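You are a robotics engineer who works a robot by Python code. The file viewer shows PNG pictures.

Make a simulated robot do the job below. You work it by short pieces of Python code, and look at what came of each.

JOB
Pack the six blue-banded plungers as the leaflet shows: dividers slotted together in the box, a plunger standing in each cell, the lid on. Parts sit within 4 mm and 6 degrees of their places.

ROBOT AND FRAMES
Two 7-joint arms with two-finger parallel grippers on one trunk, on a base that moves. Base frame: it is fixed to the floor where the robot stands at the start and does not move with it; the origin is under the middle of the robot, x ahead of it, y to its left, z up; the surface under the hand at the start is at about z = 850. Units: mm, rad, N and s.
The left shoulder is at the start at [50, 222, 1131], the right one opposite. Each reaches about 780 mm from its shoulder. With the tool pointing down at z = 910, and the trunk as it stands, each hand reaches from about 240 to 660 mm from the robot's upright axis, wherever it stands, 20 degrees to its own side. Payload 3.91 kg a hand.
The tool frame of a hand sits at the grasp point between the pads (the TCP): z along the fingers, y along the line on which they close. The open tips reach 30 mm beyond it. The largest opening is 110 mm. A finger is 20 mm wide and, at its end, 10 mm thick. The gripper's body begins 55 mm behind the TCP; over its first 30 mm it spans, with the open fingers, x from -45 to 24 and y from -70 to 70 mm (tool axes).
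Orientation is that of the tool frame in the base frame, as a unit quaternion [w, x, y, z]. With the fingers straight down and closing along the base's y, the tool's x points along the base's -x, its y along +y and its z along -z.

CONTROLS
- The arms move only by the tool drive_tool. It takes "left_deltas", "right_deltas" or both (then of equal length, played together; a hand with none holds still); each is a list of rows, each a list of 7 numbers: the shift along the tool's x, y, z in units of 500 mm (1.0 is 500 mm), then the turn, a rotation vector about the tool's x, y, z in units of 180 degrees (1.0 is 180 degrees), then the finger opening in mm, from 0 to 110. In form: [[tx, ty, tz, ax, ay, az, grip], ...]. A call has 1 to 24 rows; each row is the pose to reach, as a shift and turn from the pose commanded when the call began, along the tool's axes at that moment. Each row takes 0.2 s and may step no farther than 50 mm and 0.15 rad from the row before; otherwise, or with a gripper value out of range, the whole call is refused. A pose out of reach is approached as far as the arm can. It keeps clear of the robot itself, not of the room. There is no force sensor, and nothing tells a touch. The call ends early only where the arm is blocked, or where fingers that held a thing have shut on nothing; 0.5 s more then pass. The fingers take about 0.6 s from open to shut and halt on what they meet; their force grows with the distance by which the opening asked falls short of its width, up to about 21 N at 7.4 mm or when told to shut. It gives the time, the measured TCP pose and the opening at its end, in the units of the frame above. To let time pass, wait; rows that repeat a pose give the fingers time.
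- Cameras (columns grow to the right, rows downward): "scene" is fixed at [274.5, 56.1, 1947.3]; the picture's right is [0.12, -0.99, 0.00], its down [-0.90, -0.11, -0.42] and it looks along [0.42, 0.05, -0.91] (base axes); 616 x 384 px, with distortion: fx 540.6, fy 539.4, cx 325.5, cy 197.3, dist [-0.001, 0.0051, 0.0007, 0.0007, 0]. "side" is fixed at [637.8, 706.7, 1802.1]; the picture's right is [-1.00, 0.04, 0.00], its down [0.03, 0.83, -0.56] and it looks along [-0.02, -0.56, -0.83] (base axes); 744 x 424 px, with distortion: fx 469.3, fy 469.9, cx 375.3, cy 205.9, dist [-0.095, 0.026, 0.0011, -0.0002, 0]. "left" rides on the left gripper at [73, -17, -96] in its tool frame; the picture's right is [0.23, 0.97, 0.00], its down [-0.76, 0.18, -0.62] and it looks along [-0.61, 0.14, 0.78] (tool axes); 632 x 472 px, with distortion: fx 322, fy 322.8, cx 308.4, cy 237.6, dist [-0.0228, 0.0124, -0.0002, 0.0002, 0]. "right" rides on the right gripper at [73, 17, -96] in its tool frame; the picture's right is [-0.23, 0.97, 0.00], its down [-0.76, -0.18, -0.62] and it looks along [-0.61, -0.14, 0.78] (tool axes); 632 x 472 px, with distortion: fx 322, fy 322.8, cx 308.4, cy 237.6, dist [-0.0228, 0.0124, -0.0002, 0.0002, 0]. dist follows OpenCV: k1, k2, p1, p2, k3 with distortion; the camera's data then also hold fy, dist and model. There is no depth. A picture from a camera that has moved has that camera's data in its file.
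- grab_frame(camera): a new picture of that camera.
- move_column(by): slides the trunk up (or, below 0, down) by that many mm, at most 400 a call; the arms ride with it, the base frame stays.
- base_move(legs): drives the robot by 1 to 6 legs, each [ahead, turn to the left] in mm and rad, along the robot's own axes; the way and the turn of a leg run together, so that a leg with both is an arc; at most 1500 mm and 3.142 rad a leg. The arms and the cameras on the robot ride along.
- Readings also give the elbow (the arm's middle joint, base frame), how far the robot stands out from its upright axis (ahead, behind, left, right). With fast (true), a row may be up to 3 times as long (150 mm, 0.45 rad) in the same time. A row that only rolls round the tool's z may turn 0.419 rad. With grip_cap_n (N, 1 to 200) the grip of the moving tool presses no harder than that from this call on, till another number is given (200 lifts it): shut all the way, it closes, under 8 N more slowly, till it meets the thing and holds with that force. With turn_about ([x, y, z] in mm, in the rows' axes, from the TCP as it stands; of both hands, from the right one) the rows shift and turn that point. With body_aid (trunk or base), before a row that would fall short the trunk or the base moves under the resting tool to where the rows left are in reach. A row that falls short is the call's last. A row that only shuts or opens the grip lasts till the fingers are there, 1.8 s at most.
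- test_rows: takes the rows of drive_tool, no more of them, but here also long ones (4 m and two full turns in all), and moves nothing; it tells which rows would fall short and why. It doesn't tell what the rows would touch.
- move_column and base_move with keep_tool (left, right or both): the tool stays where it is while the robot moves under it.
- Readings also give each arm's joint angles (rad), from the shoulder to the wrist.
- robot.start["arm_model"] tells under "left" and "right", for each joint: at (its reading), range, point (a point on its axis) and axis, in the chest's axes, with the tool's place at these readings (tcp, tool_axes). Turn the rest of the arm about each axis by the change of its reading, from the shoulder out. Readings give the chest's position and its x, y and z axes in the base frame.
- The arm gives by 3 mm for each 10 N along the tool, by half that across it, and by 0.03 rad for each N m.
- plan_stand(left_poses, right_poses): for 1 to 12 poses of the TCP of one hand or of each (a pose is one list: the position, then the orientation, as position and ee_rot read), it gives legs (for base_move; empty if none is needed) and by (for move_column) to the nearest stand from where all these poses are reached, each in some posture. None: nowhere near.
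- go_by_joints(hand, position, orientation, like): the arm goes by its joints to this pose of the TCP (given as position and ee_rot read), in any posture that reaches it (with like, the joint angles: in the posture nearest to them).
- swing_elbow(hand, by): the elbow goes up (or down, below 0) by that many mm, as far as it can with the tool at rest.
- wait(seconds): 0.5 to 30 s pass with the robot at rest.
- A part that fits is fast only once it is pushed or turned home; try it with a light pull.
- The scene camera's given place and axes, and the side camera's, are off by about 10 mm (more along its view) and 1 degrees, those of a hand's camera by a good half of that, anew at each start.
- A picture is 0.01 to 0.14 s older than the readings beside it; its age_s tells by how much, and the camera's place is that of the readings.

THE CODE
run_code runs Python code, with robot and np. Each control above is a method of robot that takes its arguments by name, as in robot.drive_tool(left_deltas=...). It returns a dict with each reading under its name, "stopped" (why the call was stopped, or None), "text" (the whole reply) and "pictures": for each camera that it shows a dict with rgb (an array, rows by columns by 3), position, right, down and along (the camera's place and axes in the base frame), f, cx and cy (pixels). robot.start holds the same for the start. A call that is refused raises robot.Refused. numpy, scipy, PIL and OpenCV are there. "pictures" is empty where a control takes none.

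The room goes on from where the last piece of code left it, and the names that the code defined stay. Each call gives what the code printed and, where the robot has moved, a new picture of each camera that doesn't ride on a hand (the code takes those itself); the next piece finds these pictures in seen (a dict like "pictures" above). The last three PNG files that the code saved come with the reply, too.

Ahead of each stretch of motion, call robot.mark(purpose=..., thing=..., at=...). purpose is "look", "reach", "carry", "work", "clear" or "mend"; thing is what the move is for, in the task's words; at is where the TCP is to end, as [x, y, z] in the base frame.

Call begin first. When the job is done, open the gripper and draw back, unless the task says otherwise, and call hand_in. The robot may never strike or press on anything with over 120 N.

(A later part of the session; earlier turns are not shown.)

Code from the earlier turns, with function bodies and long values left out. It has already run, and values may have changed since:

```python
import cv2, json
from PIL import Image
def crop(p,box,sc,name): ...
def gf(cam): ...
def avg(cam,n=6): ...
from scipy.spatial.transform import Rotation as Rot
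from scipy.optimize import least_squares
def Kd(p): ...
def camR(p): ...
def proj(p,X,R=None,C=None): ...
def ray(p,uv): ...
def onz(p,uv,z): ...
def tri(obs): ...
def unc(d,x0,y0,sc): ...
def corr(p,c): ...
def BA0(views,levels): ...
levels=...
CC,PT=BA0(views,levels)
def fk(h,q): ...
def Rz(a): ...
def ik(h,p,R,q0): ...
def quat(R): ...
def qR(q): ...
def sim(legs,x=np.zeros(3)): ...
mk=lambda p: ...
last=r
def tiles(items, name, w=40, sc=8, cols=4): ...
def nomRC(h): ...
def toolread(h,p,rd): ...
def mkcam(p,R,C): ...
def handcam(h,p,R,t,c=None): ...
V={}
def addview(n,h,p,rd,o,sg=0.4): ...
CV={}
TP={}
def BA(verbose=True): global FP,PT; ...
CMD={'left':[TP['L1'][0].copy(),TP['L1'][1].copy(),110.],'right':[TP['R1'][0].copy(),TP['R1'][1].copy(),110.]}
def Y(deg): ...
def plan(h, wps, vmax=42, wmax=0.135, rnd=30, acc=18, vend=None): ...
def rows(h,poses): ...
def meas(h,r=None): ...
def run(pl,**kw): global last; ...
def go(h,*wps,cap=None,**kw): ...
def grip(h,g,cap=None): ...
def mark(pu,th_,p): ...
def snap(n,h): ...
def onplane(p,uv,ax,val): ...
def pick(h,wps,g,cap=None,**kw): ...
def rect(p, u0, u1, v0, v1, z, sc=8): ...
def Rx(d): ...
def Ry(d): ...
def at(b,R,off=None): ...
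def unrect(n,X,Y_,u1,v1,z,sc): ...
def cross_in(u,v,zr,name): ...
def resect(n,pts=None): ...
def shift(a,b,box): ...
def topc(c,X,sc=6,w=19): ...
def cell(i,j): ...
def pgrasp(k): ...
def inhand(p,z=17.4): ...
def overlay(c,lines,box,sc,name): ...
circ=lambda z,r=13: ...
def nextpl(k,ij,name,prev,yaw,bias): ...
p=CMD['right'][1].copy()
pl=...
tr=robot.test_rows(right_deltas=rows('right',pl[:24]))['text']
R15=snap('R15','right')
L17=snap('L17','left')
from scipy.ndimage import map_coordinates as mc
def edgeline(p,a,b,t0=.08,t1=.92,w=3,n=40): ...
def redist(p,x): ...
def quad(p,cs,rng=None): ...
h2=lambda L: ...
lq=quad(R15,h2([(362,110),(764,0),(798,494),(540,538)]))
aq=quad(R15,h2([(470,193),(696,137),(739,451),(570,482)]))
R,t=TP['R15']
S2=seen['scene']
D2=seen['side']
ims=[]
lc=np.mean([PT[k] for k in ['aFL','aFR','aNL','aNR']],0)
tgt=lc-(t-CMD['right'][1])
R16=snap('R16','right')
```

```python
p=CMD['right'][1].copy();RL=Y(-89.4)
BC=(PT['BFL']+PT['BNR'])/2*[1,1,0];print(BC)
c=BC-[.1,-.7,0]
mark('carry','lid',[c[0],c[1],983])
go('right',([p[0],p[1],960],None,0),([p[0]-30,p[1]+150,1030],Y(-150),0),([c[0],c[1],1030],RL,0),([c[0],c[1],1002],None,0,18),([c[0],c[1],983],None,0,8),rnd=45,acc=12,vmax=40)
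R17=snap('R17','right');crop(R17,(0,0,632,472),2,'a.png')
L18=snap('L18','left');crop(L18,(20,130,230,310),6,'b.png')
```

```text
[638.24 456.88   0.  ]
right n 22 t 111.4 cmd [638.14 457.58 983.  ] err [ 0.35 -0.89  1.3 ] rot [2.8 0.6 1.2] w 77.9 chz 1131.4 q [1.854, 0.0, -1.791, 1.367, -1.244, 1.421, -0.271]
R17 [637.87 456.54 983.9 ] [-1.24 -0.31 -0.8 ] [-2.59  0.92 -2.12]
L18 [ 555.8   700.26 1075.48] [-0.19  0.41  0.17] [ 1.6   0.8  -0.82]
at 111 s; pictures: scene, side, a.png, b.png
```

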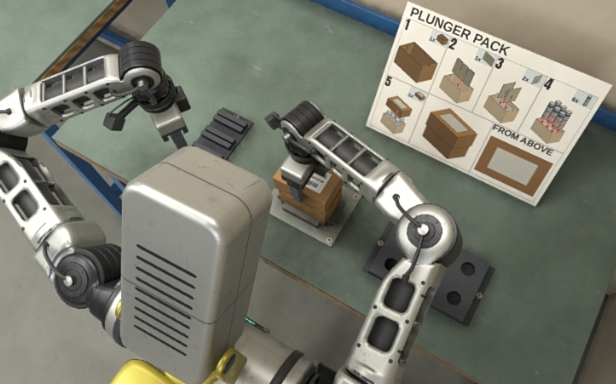

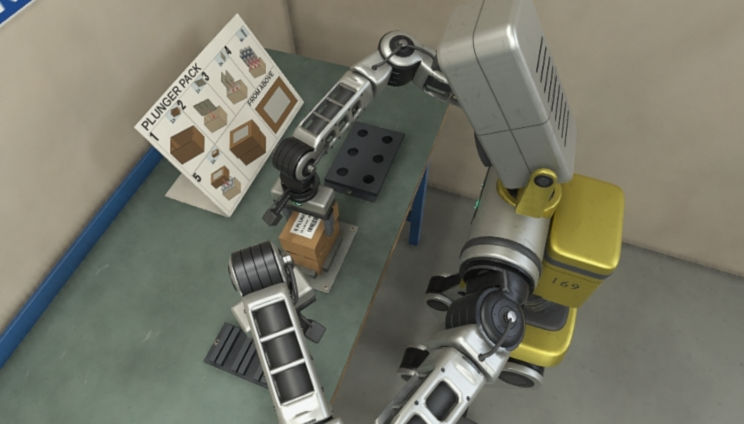

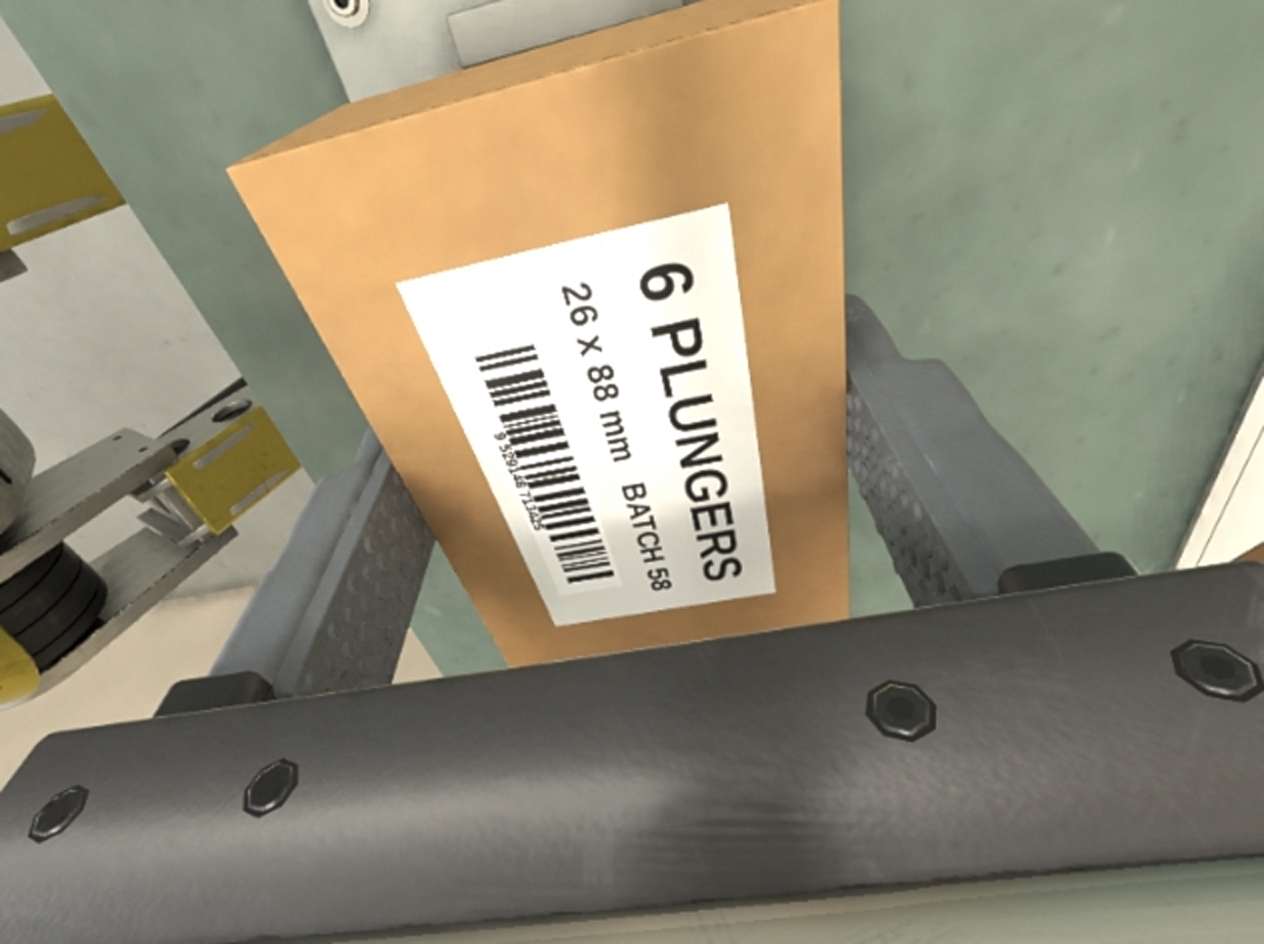

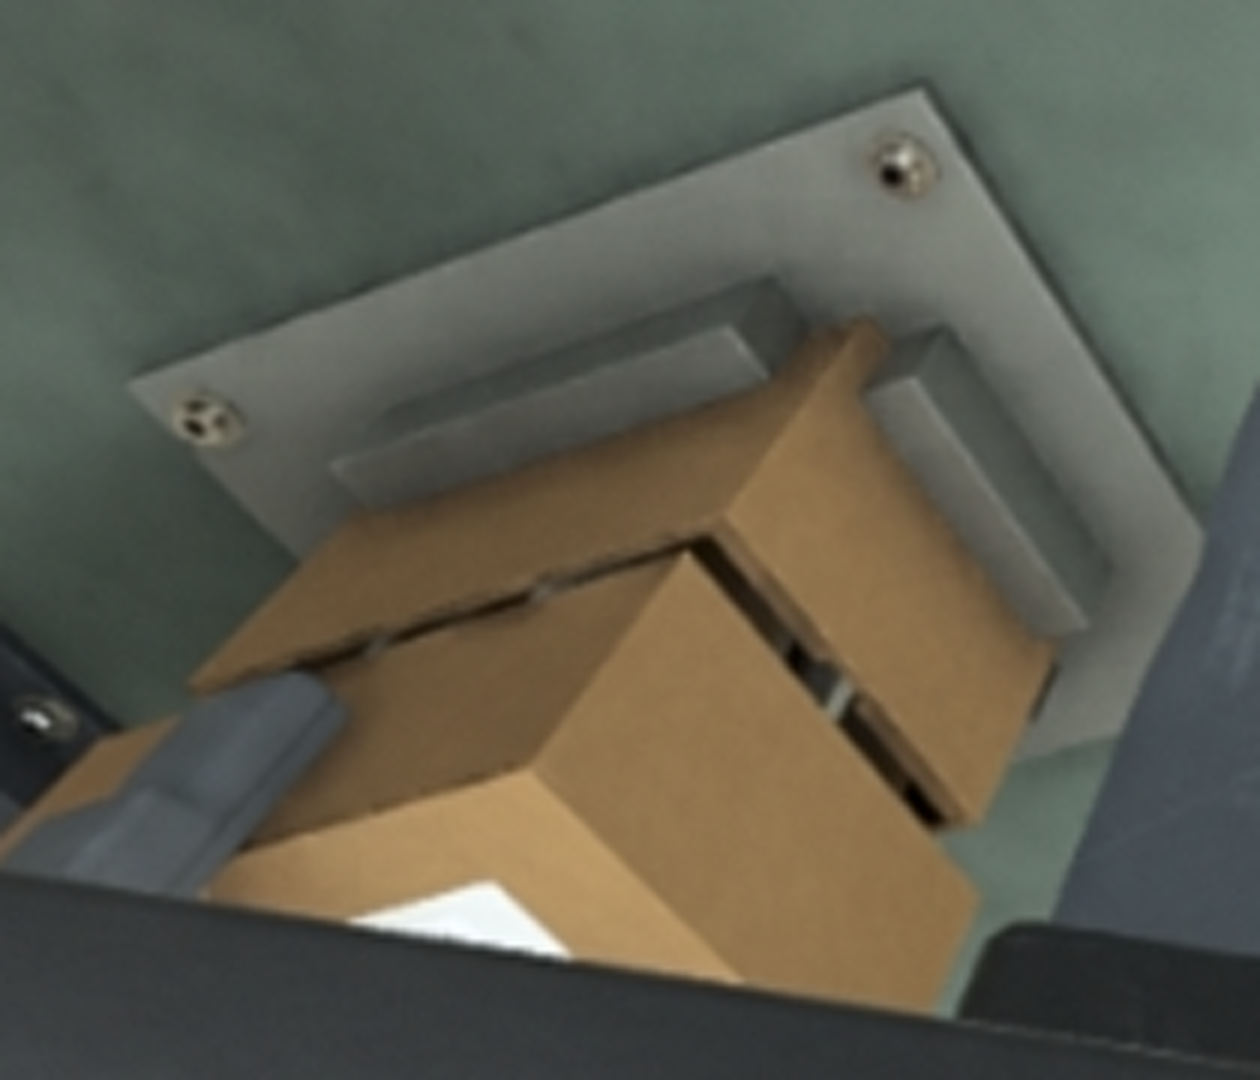

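```python
aq=quad(R17,h2([(396,283),(728,203),(776,592),(556,627)]))
lq0=redist(R17,np.cross(edgeline(R16,*h2([(228,168),(838,-3)]),.05,.9),edgeline(R16,*h2([(228,168),(370,425)]))))
lq1=redist(R17,np.cross(edgeline(R16,*h2([(228,168),(838,-3)]),.05,.9),edgeline(R16,*h2([(839,0),(845,290)]))))
print(np.array(aq)-np.array(quad(R16,aq)))
u6=lambda d:unc(d,20,130,6)
o=u6(dict(bNL=(687,551),bFL=(980,894),bNR=(103,741),tNL=(530,770),a=(489,880),BNL=(722,512),BNR=(186,686),BFL=(976,822),cNL=(920,90),cNR=(125,384),sNL=(892,174),sNR=(193,429),fe=(914,376)))
fe,_=tri([(CV['R9'],unc(dict(a=(487,66)),100,0,3)['a']),(CV['R10'],unc(dict(a=(624,203)),100,0,2.8)['a']),(CV['L16'],unc(dict(a=(692,332)),0,110,4)['a']),(CV['L1'],unc(dict(a=(1003,580)),155,55,8)['a'])]);print('fence',fe,_)
PT['fe']=fe
bk=tiles([(R17,(172,5)),(R17,(225,10)),(R17,(176,50)),(R17,(340,5))],'a.png',w=30,sc=10)
LAB=np.array([[40.15,-24.1,-.1],[40.15,24.1,-.1],[-40.15,24.1,-.1],[-40.15,-24.1,-.1],[59.45,-39.15,0],[59.45,39.15,0]])
qr=handcam('right',R17,np.eye(3),np.zeros(3))
so=least_squares(lambda x:(proj(qr,Rot.from_rotvec(x[3:]/1000).apply(LAB)+x[:3])-np.array(aq+[lq0,lq1])).ravel(),np.zeros(6));print('lid in tool',so.x,so.fun)
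LID=so.x
V['L18']['o']={k:o[k] for k in ['BNL','BNR','BFL','cNL','cNR','sNL','sNR','fe']};resect('L18')
for zb_ in (935.5,936.5,937.5):
    print(zb_,[onz(CV['L18'],o[k],zb_)[:2] for k in ['bNL','bFL','bNR']],onz(CV['L18'],o['tNL'],zb_+47)[:2])
print([onz(CV['L18'],o[k],918.2)[:2] for k in ['BNL','BFL','BNR']])
```

```text
[[-0.49 -0.22]
 [-0.01 -0.05]
 [-0.02  0.03]
 [ 0.07 -0.02]]
fence [608.41 525.74 873.12] [np.float64(0.1611214333293821), np.float64(0.22068080206048488), np.float64(0.31334454502987685), np.float64(0.24551779510232163)]
lid in tool [ 0.86 -0.05  0.39 -4.79  2.58 -5.33] [ 0.12 -0.09 -0.1  -0.25  0.11  0.13  0.01 -0.1  -0.15  0.07  0.06  0.2 ]
L18 [ 555.36  700.14 1075.49] [-0.63 -0.18  0.01 -0.12  0.42 -0.17] res [ 0.06  0.09 -0.32 -0.03  0.72 -0.07 -0.65  0.43 -0.18  0.3   0.16  0.02  0.23 -0.68 -0.06 -0.23]
935.5 [array([598.05, 517.54]), array([676.1 , 518.52]), array([599.57, 399.97])] [598.78 516.3 ]
936.5 [array([597.57, 518.43]), array([675.29, 519.41]), array([599.09, 401.37])] [598.17 517.42]
937.5 [array([597.09, 519.32]), array([674.47, 520.3 ]), array([598.6 , 402.77])] [597.57 518.55]
[array([601.7 , 512.44]), array([673.76, 512.93]), array([602.69, 400.26])]
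at 111 s; pictures: a.png
```

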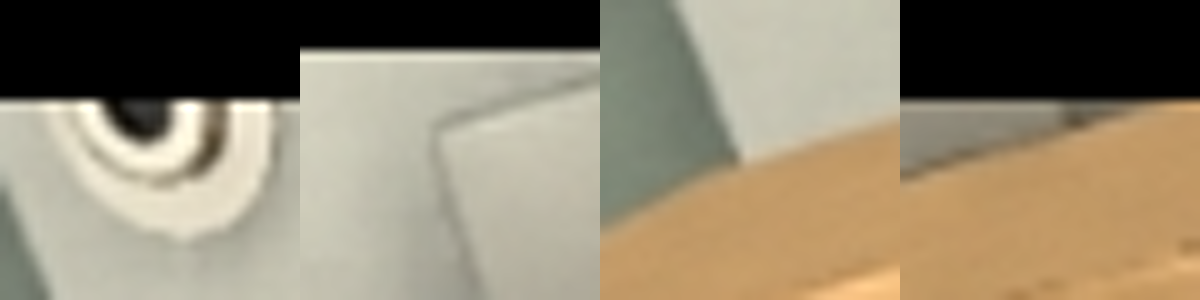

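```python
def edgepts(p,a,b,t0=.08,t1=.92,w=2,n=14):
    a=np.array(a,float);b=np.array(b,float);d=(b-a)/np.linalg.norm(b-a);nn=np.array([-d[1],d[0]]);ss=np.arange(-w,w+.01,.1);pts=[]
    im=cv2.GaussianBlur(p['rgb'].astype(np.float32),(0,0),.6)
    for t in np.linspace(t0,t1,n):
        c=a+t*(b-a);xy=c+ss[:,None]*nn
        pr_=np.mean([[mc(im[...,k],[xy[:,1]+e*d[1],xy[:,0]+e*d[0]],order=1) for k in range(3)] for e in(-1,0,1)],0);g=np.linalg.norm(np.gradient(pr_,axis=1),axis=0);g=np.clip(g-.5*g.max(),0,None)
        pts.append(c+nn*(g@ss)/g.sum())
    return np.array(pts)
c6=lambda x,y:u6(dict(a=(x,y)))['a']
# edges: (object, corner a, corner b, image points); corners as (sx: +left, sy: +far, level)
E=[('l',(1,-1,1),(1,-1,0),edgepts(L18,o['bNL'],o['tNL'])),('l',(1,1,1),(1,1,0),edgepts(L18,o['bFL'],c6(935,1008),n=7)),
   ('l',(1,-1,1),(1,1,1),edgepts(L18,o['bNL'],o['bFL'],w=1.5)),('l',(1,-1,0),(1,1,0),edgepts(L18,o['tNL'],c6(742,978))),('l',(1,-1,0),(-1,-1,0),edgepts(L18,o['tNL'],c6(245,853))),
   ('l',(-1,-1,1),(-1,-1,0),edgepts(L18,o['bNR'],c6(0,835),n=7)),('l',(1,-1,1),(-1,-1,1),edgepts(L18,c6(120,735),c6(178,716),n=4)),
   ('b',(1,-1,0),(1,-1,1),edgepts(L18,o['BNL'],c6(860,322))),('b',(1,1,0),(1,1,1),edgepts(L18,o['BFL'],c6(1030,710),n=7)),('b',(-1,-1,0),(-1,-1,1),edgepts(L18,o['BNR'],c6(355,510),n=10))]
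oR17=dict(sNL=bk(137,107),fe=bk(434,131));pe=edgepts(R17,h2([(308,2)])[0],h2([(350,100)])[0],n=6)
def ldist(c,A,B,pts):
    out=[]
    n=np.cross(A-c['position'],B-c['position']);n/=np.linalg.norm(n)
    K,d=Kd(c);u=cv2.undistortPoints(pts.reshape(-1,1,2),K,d).reshape(-1,2);nc=camR(c).T@n
    return (u@nc[:2]+nc[2])/np.linalg.norm(nc[:2])*c['f']
ps=np.array([.7,.7,.7,.001,.001,.001])
def st(x):
    vr,vl=V['R17'],V['L18'];Rr=Rot.from_rotvec(x[3:6]*.002).as_matrix()@vr['R'];tr=vr['t']+x[:3]*.8
    cl=handcam('left',L18,Rot.from_rotvec(x[9:12]*.001).as_matrix()@vl['R'],vl['t']+x[6:9]*.7)
    lid=LID+x[12:18]*[.2,.2,.3,3,3,1];H=47+x[18];bx=np.array([BC[0],BC[1],918.2,.6])+x[19:23]*[.2,.25,.25,.1]
    Rl=Rr@Rot.from_rotvec(lid[3:]/1000).as_matrix();tl=tr+Rr@lid[:3]
    return Rr,tr,cl,Rl,tl,H,bx
def f(x):
    Rr,tr,cl,Rl,tl,H,bx=st(x);cr=handcam('right',R17,Rr,tr);r=[x]
    P_=lambda ob,c: tl+Rl@[c[0]*(59.45+x[23]*.15),c[1]*(39.15+x[24]*.1),c[2]*H] if ob=='l' else bx[:3]+Y(bx[3]-90)@[c[0]*(56.5+x[25]*.15),c[1]*36.25,c[2]*55]
    for ob,a,b,pts in E: r.append(ldist(cl,P_(ob,a),P_(ob,b),pts)/.4)
    for k in ['cNL','cNR','sNL','sNR','fe']: r.append((proj(cl,PT[k])-o[k])/.4)
    for k in oR17: r.append((proj(cr,PT[k])-oR17[k])/.4)
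    r.append(ldist(cr,PT['cNL'],PT['cNR'],pe)/.8)
    return np.concatenate(r)
so=least_squares(f,np.zeros(26),loss='soft_l1',f_scale=1.5);Rr,tr,cl,Rl,tl,H,bx=st(so.x)
print(so.x,np.sqrt(np.mean(so.fun**2)));print('tcp',tr,'cmd',CMD['right'][1],'H',H,'box',bx,'lid bottom centre',tl+Rl@[0,0,H],'lid rot vs box (deg)',np.degrees(Rot.from_matrix(Rl@Y(bx[3]-90).T).as_rotvec()))
```

```text
[ 0.39  0.97 -0.62  0.21 -0.45 -0.84 -0.37 -0.86 -0.59 -0.02  0.28 -0.08 -0.02 -0.7  -0.08  1.14 -0.13 -0.12  1.13  0.16  0.11  0.   -0.41  0.39  0.9   0.18] 0.44527956451244843
tcp [638.18 457.32 983.41] cmd [638.14 457.58 983.  ] H 48.130735947642876 box [638.27 456.91 918.2    0.56] lid bottom centre [638.07 458.36 934.91] lid rot vs box (deg) [ 0.23 -0.1   0.27]
at 111 s; pictures: none, as the robot has not moved
```

```python
Rc,pc,_=CMD['right'];Rrel=Rc.T@Rl;prel=Rc.T@(tl+Rl@[0,0,H]-pc)
RB=Y(bx[3]-90+.05)
def lidat(du,dv,z,k=0.):
    R=Rx(2*k)@Ry(3*k)@RB@Rrel.T;return np.array([bx[0]+du,bx[1]+dv,z])-R@prel,R
W=[(*lidat(1.2,-1.2,927,1),0,6),(*lidat(1.2,-1.2,919.7,1),0,4),(*lidat(-.3,.3,919.2,1),0,1.3),(*lidat(-.1,.1,913,0),0,5)]
mark('carry','lid',W[-1][0]);go('right',*W,rnd=1,acc=5)
R18=snap('R18','right');print(np.array(quad(R18,aq))-np.array(aq))
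L19=snap('L19','left');crop(L19,(20,130,230,310),6,'b.png');crop(R18,(0,0,632,472),2,'a.png')
```

```text
right n 12 t 114.1 cmd [638.32 456.42 961.09] err [ 1.07 -1.08  0.01] rot [ 0.1  3.2 -0.5] w 77.9 chz 1131.4 q [1.817, -0.003, -1.817, 1.37, -1.271, 1.391, -0.267]
R18 [639.66 455.26 961.29] [ 0.54 -0.16  0.38] [-0.14  0.13  2.63]
[[ 0.3   0.15]
 [-0.07  0.08]
 [ 0.02 -0.01]
 [-0.06  0.05]]
L19 [ 555.84  700.17 1075.48] [-0.2   0.41  0.16] [ 1.7   0.84 -0.94]
at 114 s; pictures: scene, side, b.png, a.png
```

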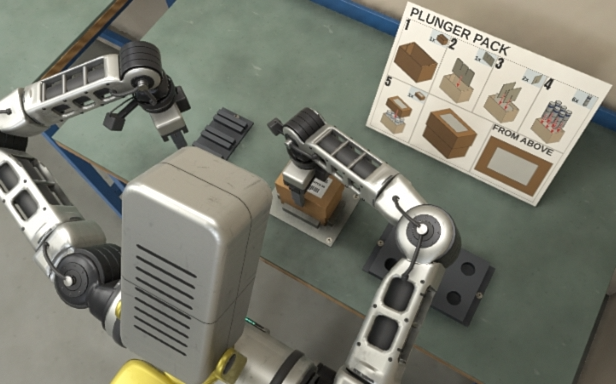

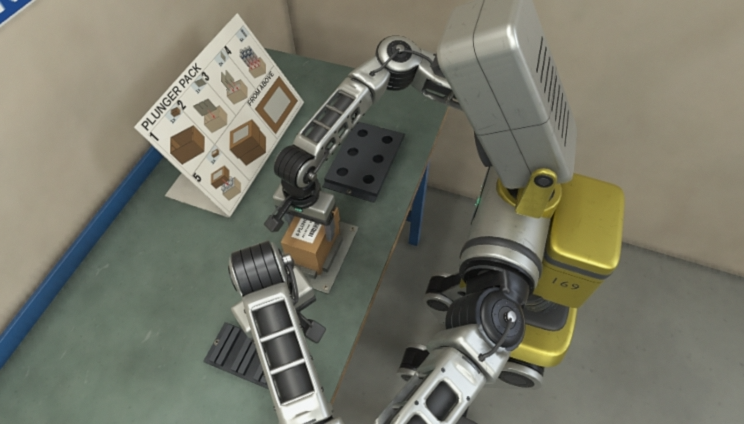

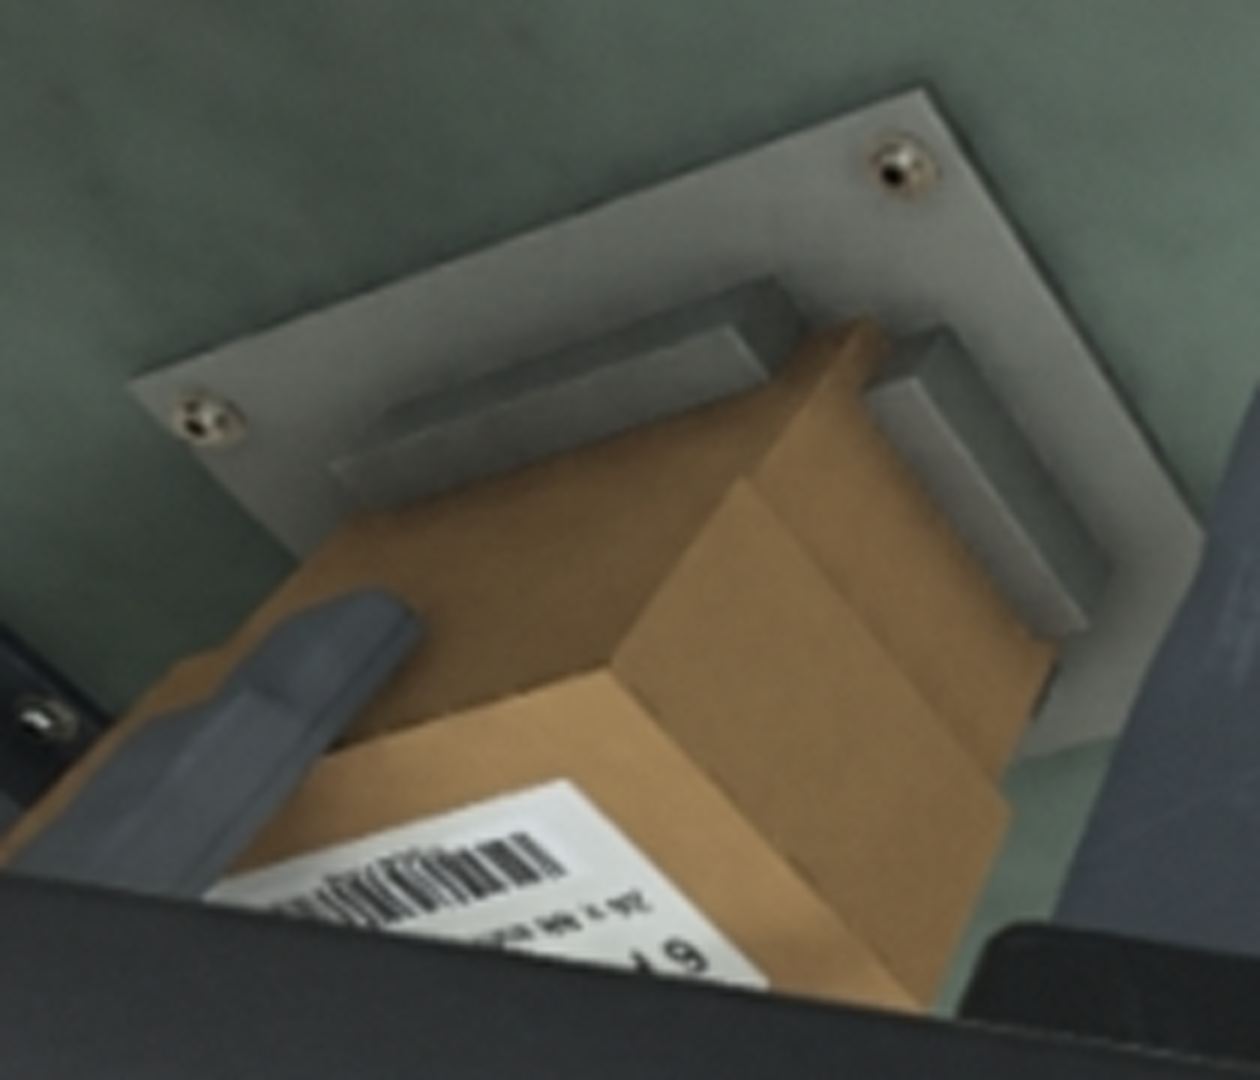

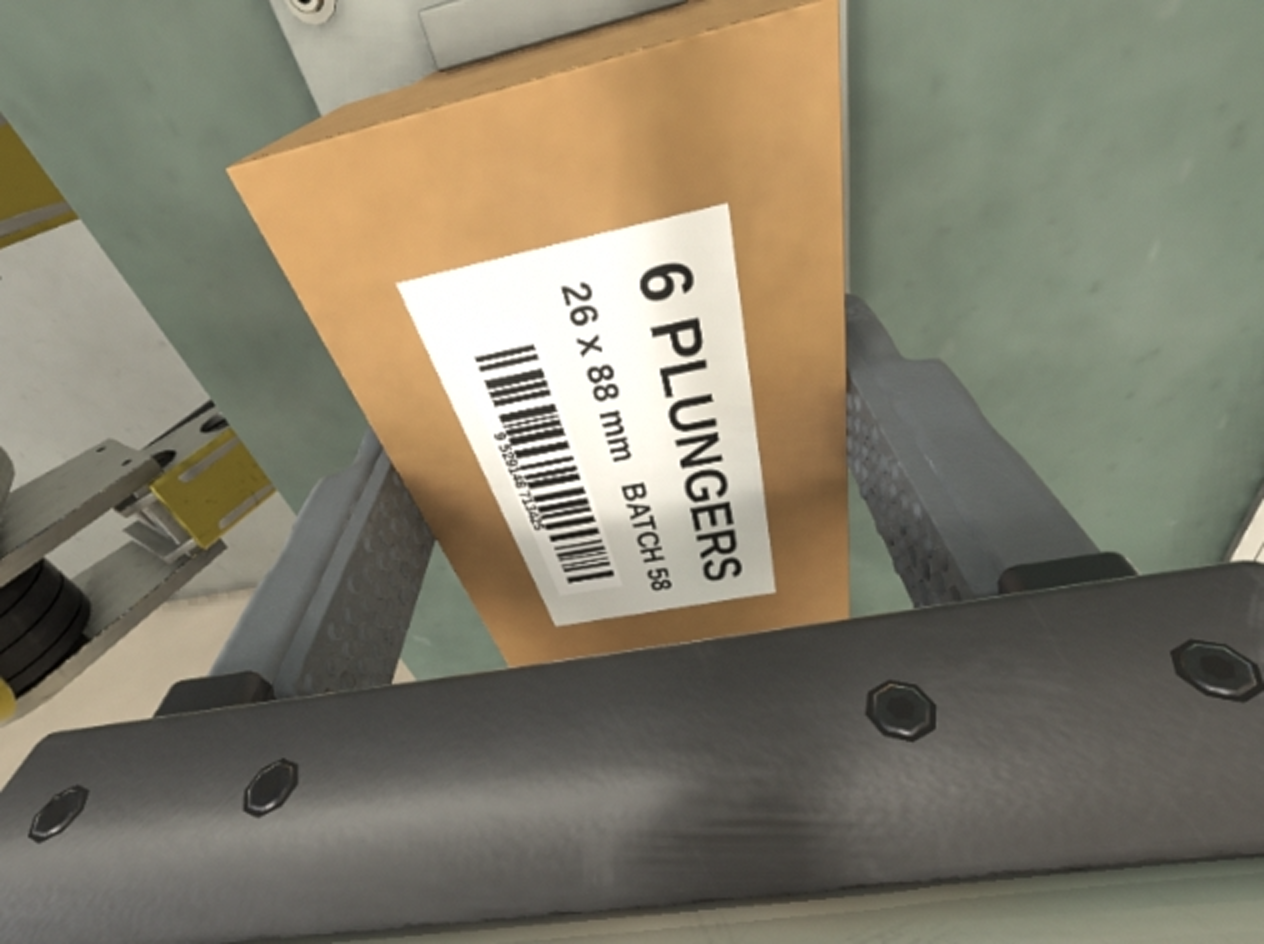

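```python
w=lidat(-.2,.1,898,0);mark('work','lid',w[0]);go('right',(*w,0,5),acc=4)
R19=snap('R19','right');print(np.array(quad(R19,aq))-np.array(aq))
L20=snap('L20','left');crop(L20,(20,130,230,310),6,'b.png')
```

```text
right n 4 t 115.4 cmd [638.22 456.42 946.09] err [0.86 0.42 3.01] rot [ 1.2 -2.3 -0.5] w 77.9 chz 1131.5 q [1.796, -0.009, -1.833, 1.372, -1.292, 1.368, -0.26]
R19 [638.79 456.12 948.52] [-0.58 -1.43 -1.16] [-0.23  2.93  2.98]
[[ 0.3   0.19]
 [-0.07  0.08]
 [ 0.02 -0.02]
 [-0.06  0.  ]]
L20 [ 555.57  700.1  1075.6 ] [-0.19  0.52  0.19] [ 1.64  0.27 -1.  ]
at 115 s; pictures: scene, side, b.png
```

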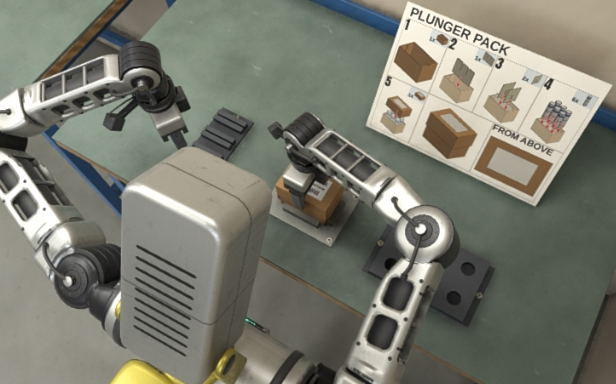

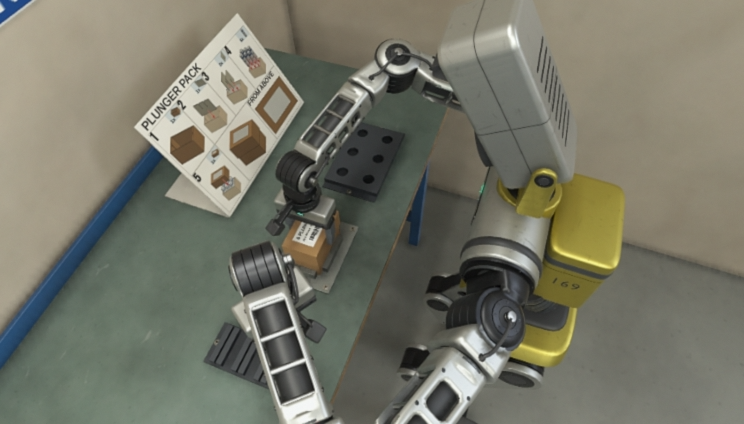

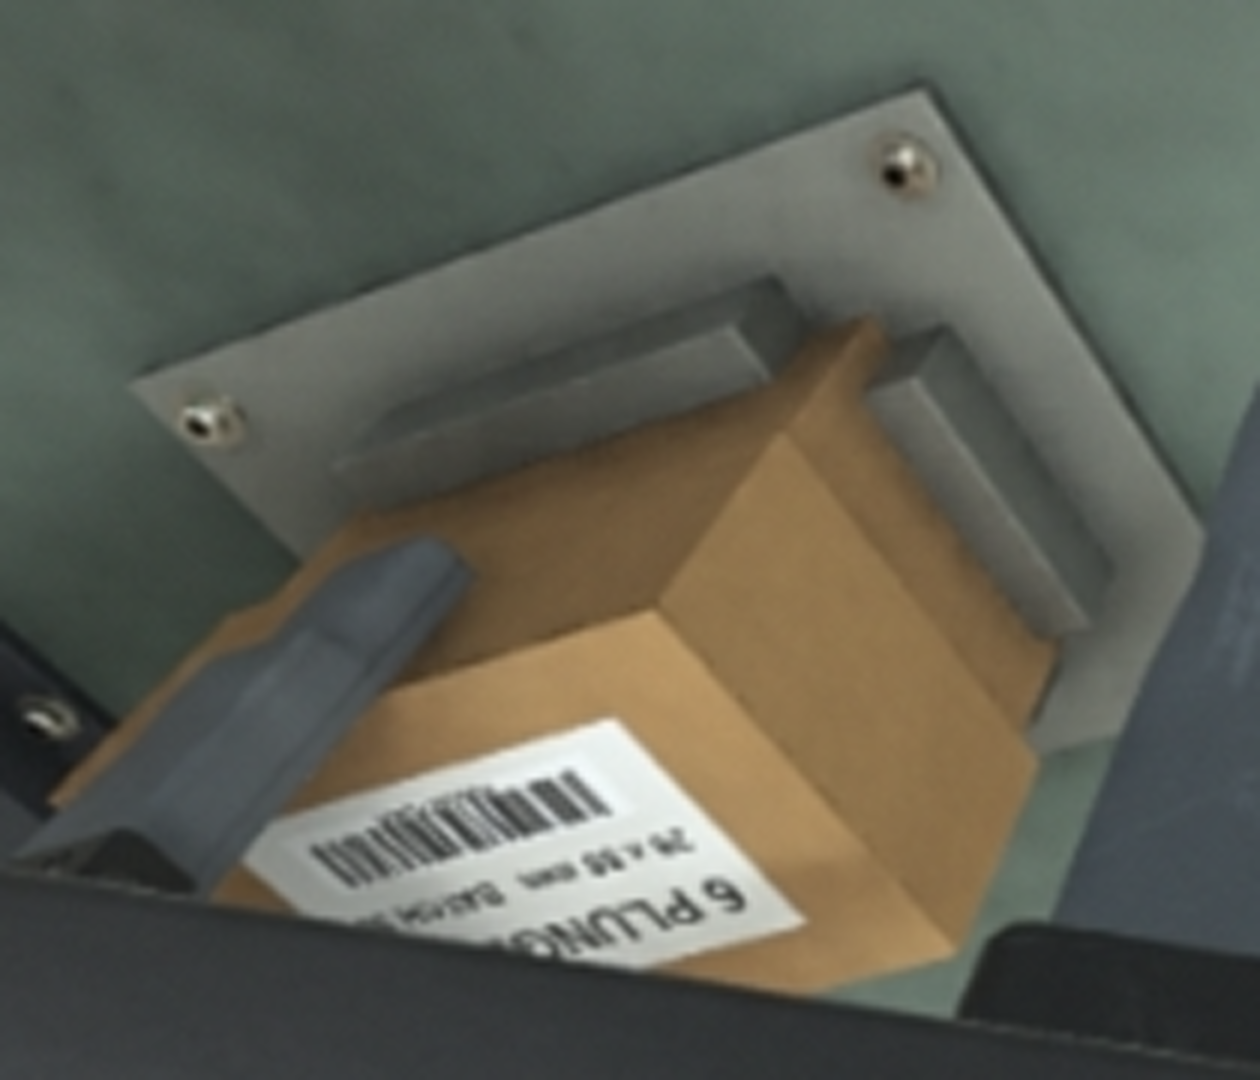

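```python
o2=u6(dict(tNL=(652,609),tFL=(954,952),tNR=(47,800),cNL=(922,90),cNR=(128,384),sNL=(895,175),sNR=(196,430),fe=(917,377)))
V['L20']['o']={k:o2[k] for k in ['cNL','cNR','sNL','sNR','fe']};resect('L20')
def lidfit(c,o2):
    cs=np.array([[59.45,-39.2,0],[59.45,39.2,0],[-59.45,-39.2,0]]);uv=np.array([o2[k] for k in ['tNL','tFL','tNR']])
    so=least_squares(lambda x:np.r_[(proj(c,cs@Y(x[3]-90).T+x[:3])-uv).ravel()/.4,(x[:2]-bx[:2])/1.],[638,457,949,.5]);print('lid top centre, yaw',so.x,'box',bx,so.fun)
lidfit(CV['L20'],o2)
print('plunger top',tri([(CV['R11'],unc(dict(a=(693,345)),100,0,2.8)['a']),(CV['L20'],unc(dict(a=(587,680)),0,110,4)['a'])]))
```

```text
L20 [ 555.08  699.56 1075.44] [-0.7  -0.77 -0.23 -0.04  0.26 -0.33] res [-0.44  0.51 -0.19  0.43  0.2  -0.06  0.22 -0.72 -0.01 -0.31]
lid top centre, yaw [638.94 456.49 947.14   0.56] box [638.27 456.91 918.2    0.56] [-0.54 -0.18  0.89  0.48 -0.18 -0.48  0.67 -0.42]
plunger top (array([656.32, 492.55, 947.16]), [np.float64(0.2291086930134967), np.float64(0.22910869301341738)])
at 115 s; pictures: none, as the robot has not moved
```

```python
p=CMD['right'][1].copy();end=[610,290,1060]
mark('clear','lid',end)
grip('right',100.)
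go('right',([p[0],p[1],995],None,100),([p[0],p[1],1040],None,100),(end,None,100),rnd=30,acc=14)
Sf=gf('scene');Df=gf('side');Lf=gf('left')
crop(Lf,(20,130,230,310),6,'a.png')
Image.fromarray(np.hstack([cv2.resize(im,None,fx=7,fy=7,interpolation=cv2.INTER_CUBIC) for im in [Sf['rgb'][150:240,265:355],Df['rgb'][195:285,270:360]]])).save('b.png')
```

```text
right n 1 t 115.9 cmd [638.22 456.42 946.09] err [ 1.95 -0.1   1.01] rot [ 1.2 -2.3 -0.5] w 99.9 chz 1131.3 q [1.792, -0.009, -1.836, 1.374, -1.295, 1.365, -0.257]
right n 9 t 118.1 cmd [ 610.  290. 1060.] err [ 0.33 -1.27  0.  ] rot [ 2.9 -3.4 -0.5] w 99.9 chz 1130.9 q [2.042, 0.562, -1.749, 1.826, -1.169, 1.553, -0.358]
at 118 s; pictures: scene, side, a.png, b.png
```

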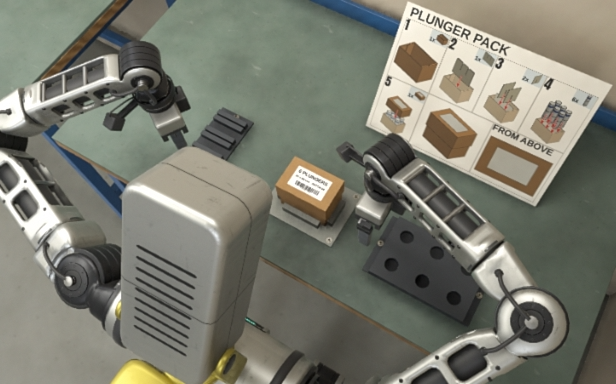

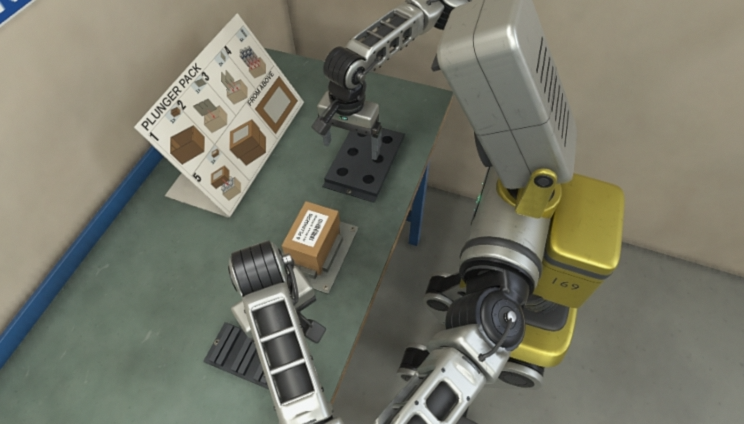

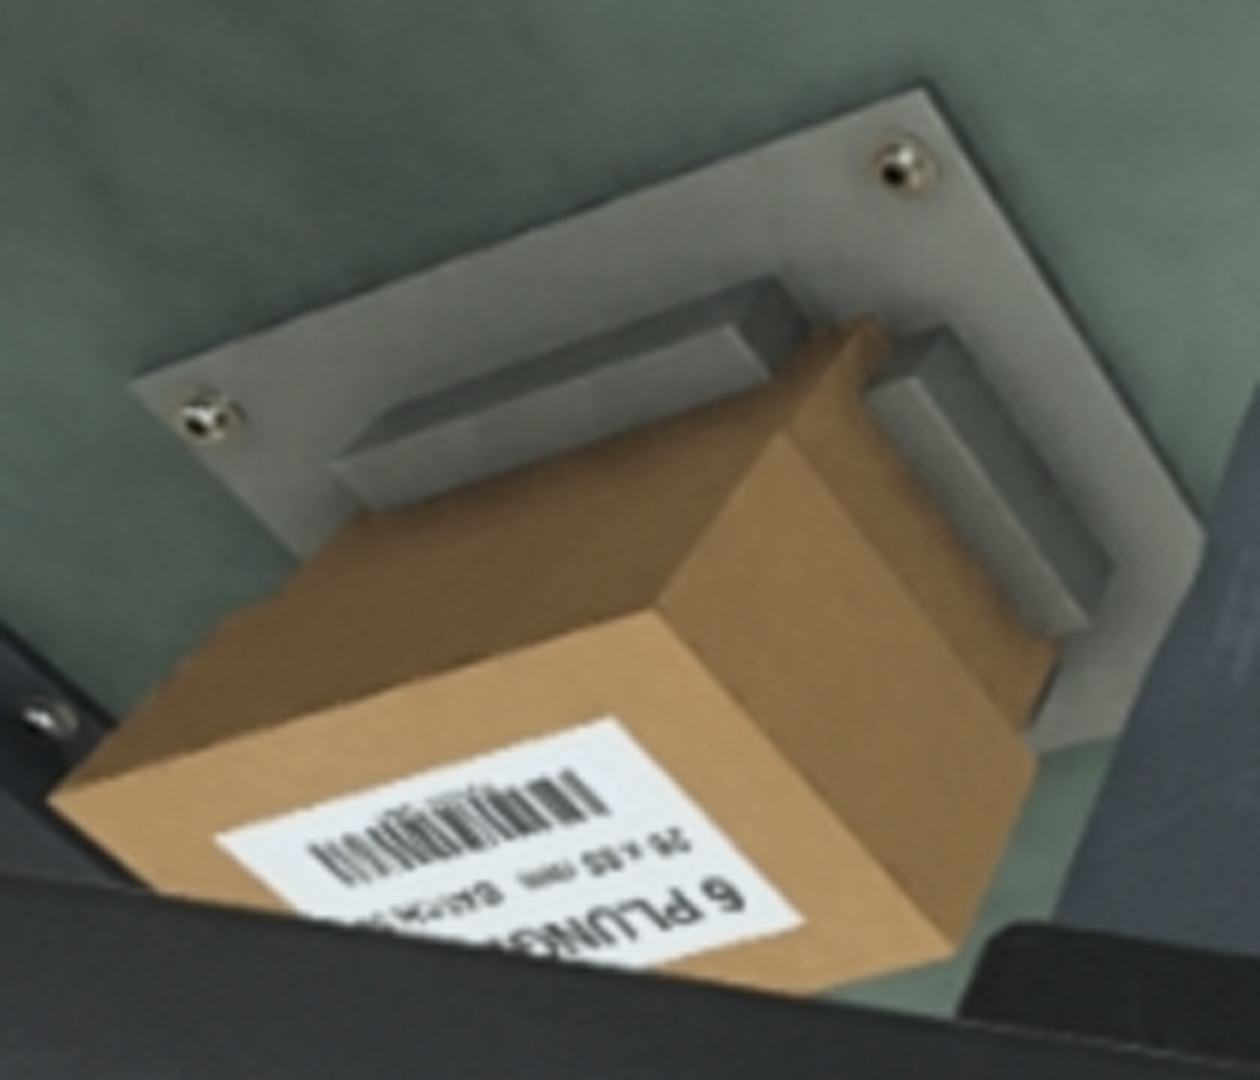

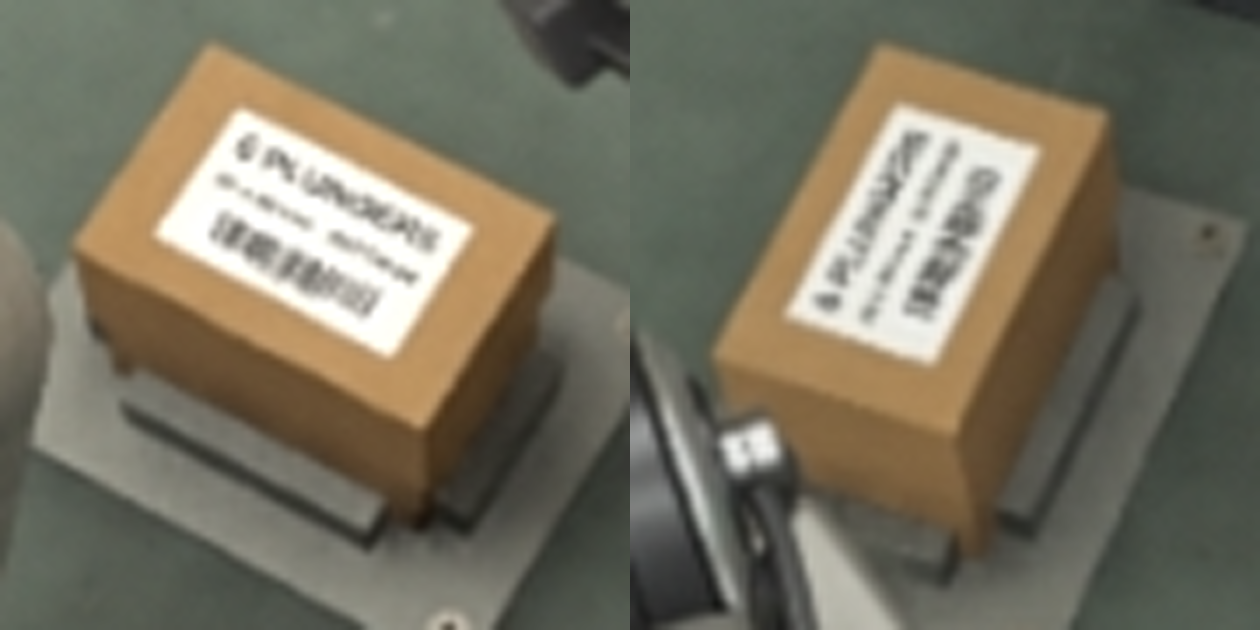

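Request:
hand_in()

```text
Handed in.
```

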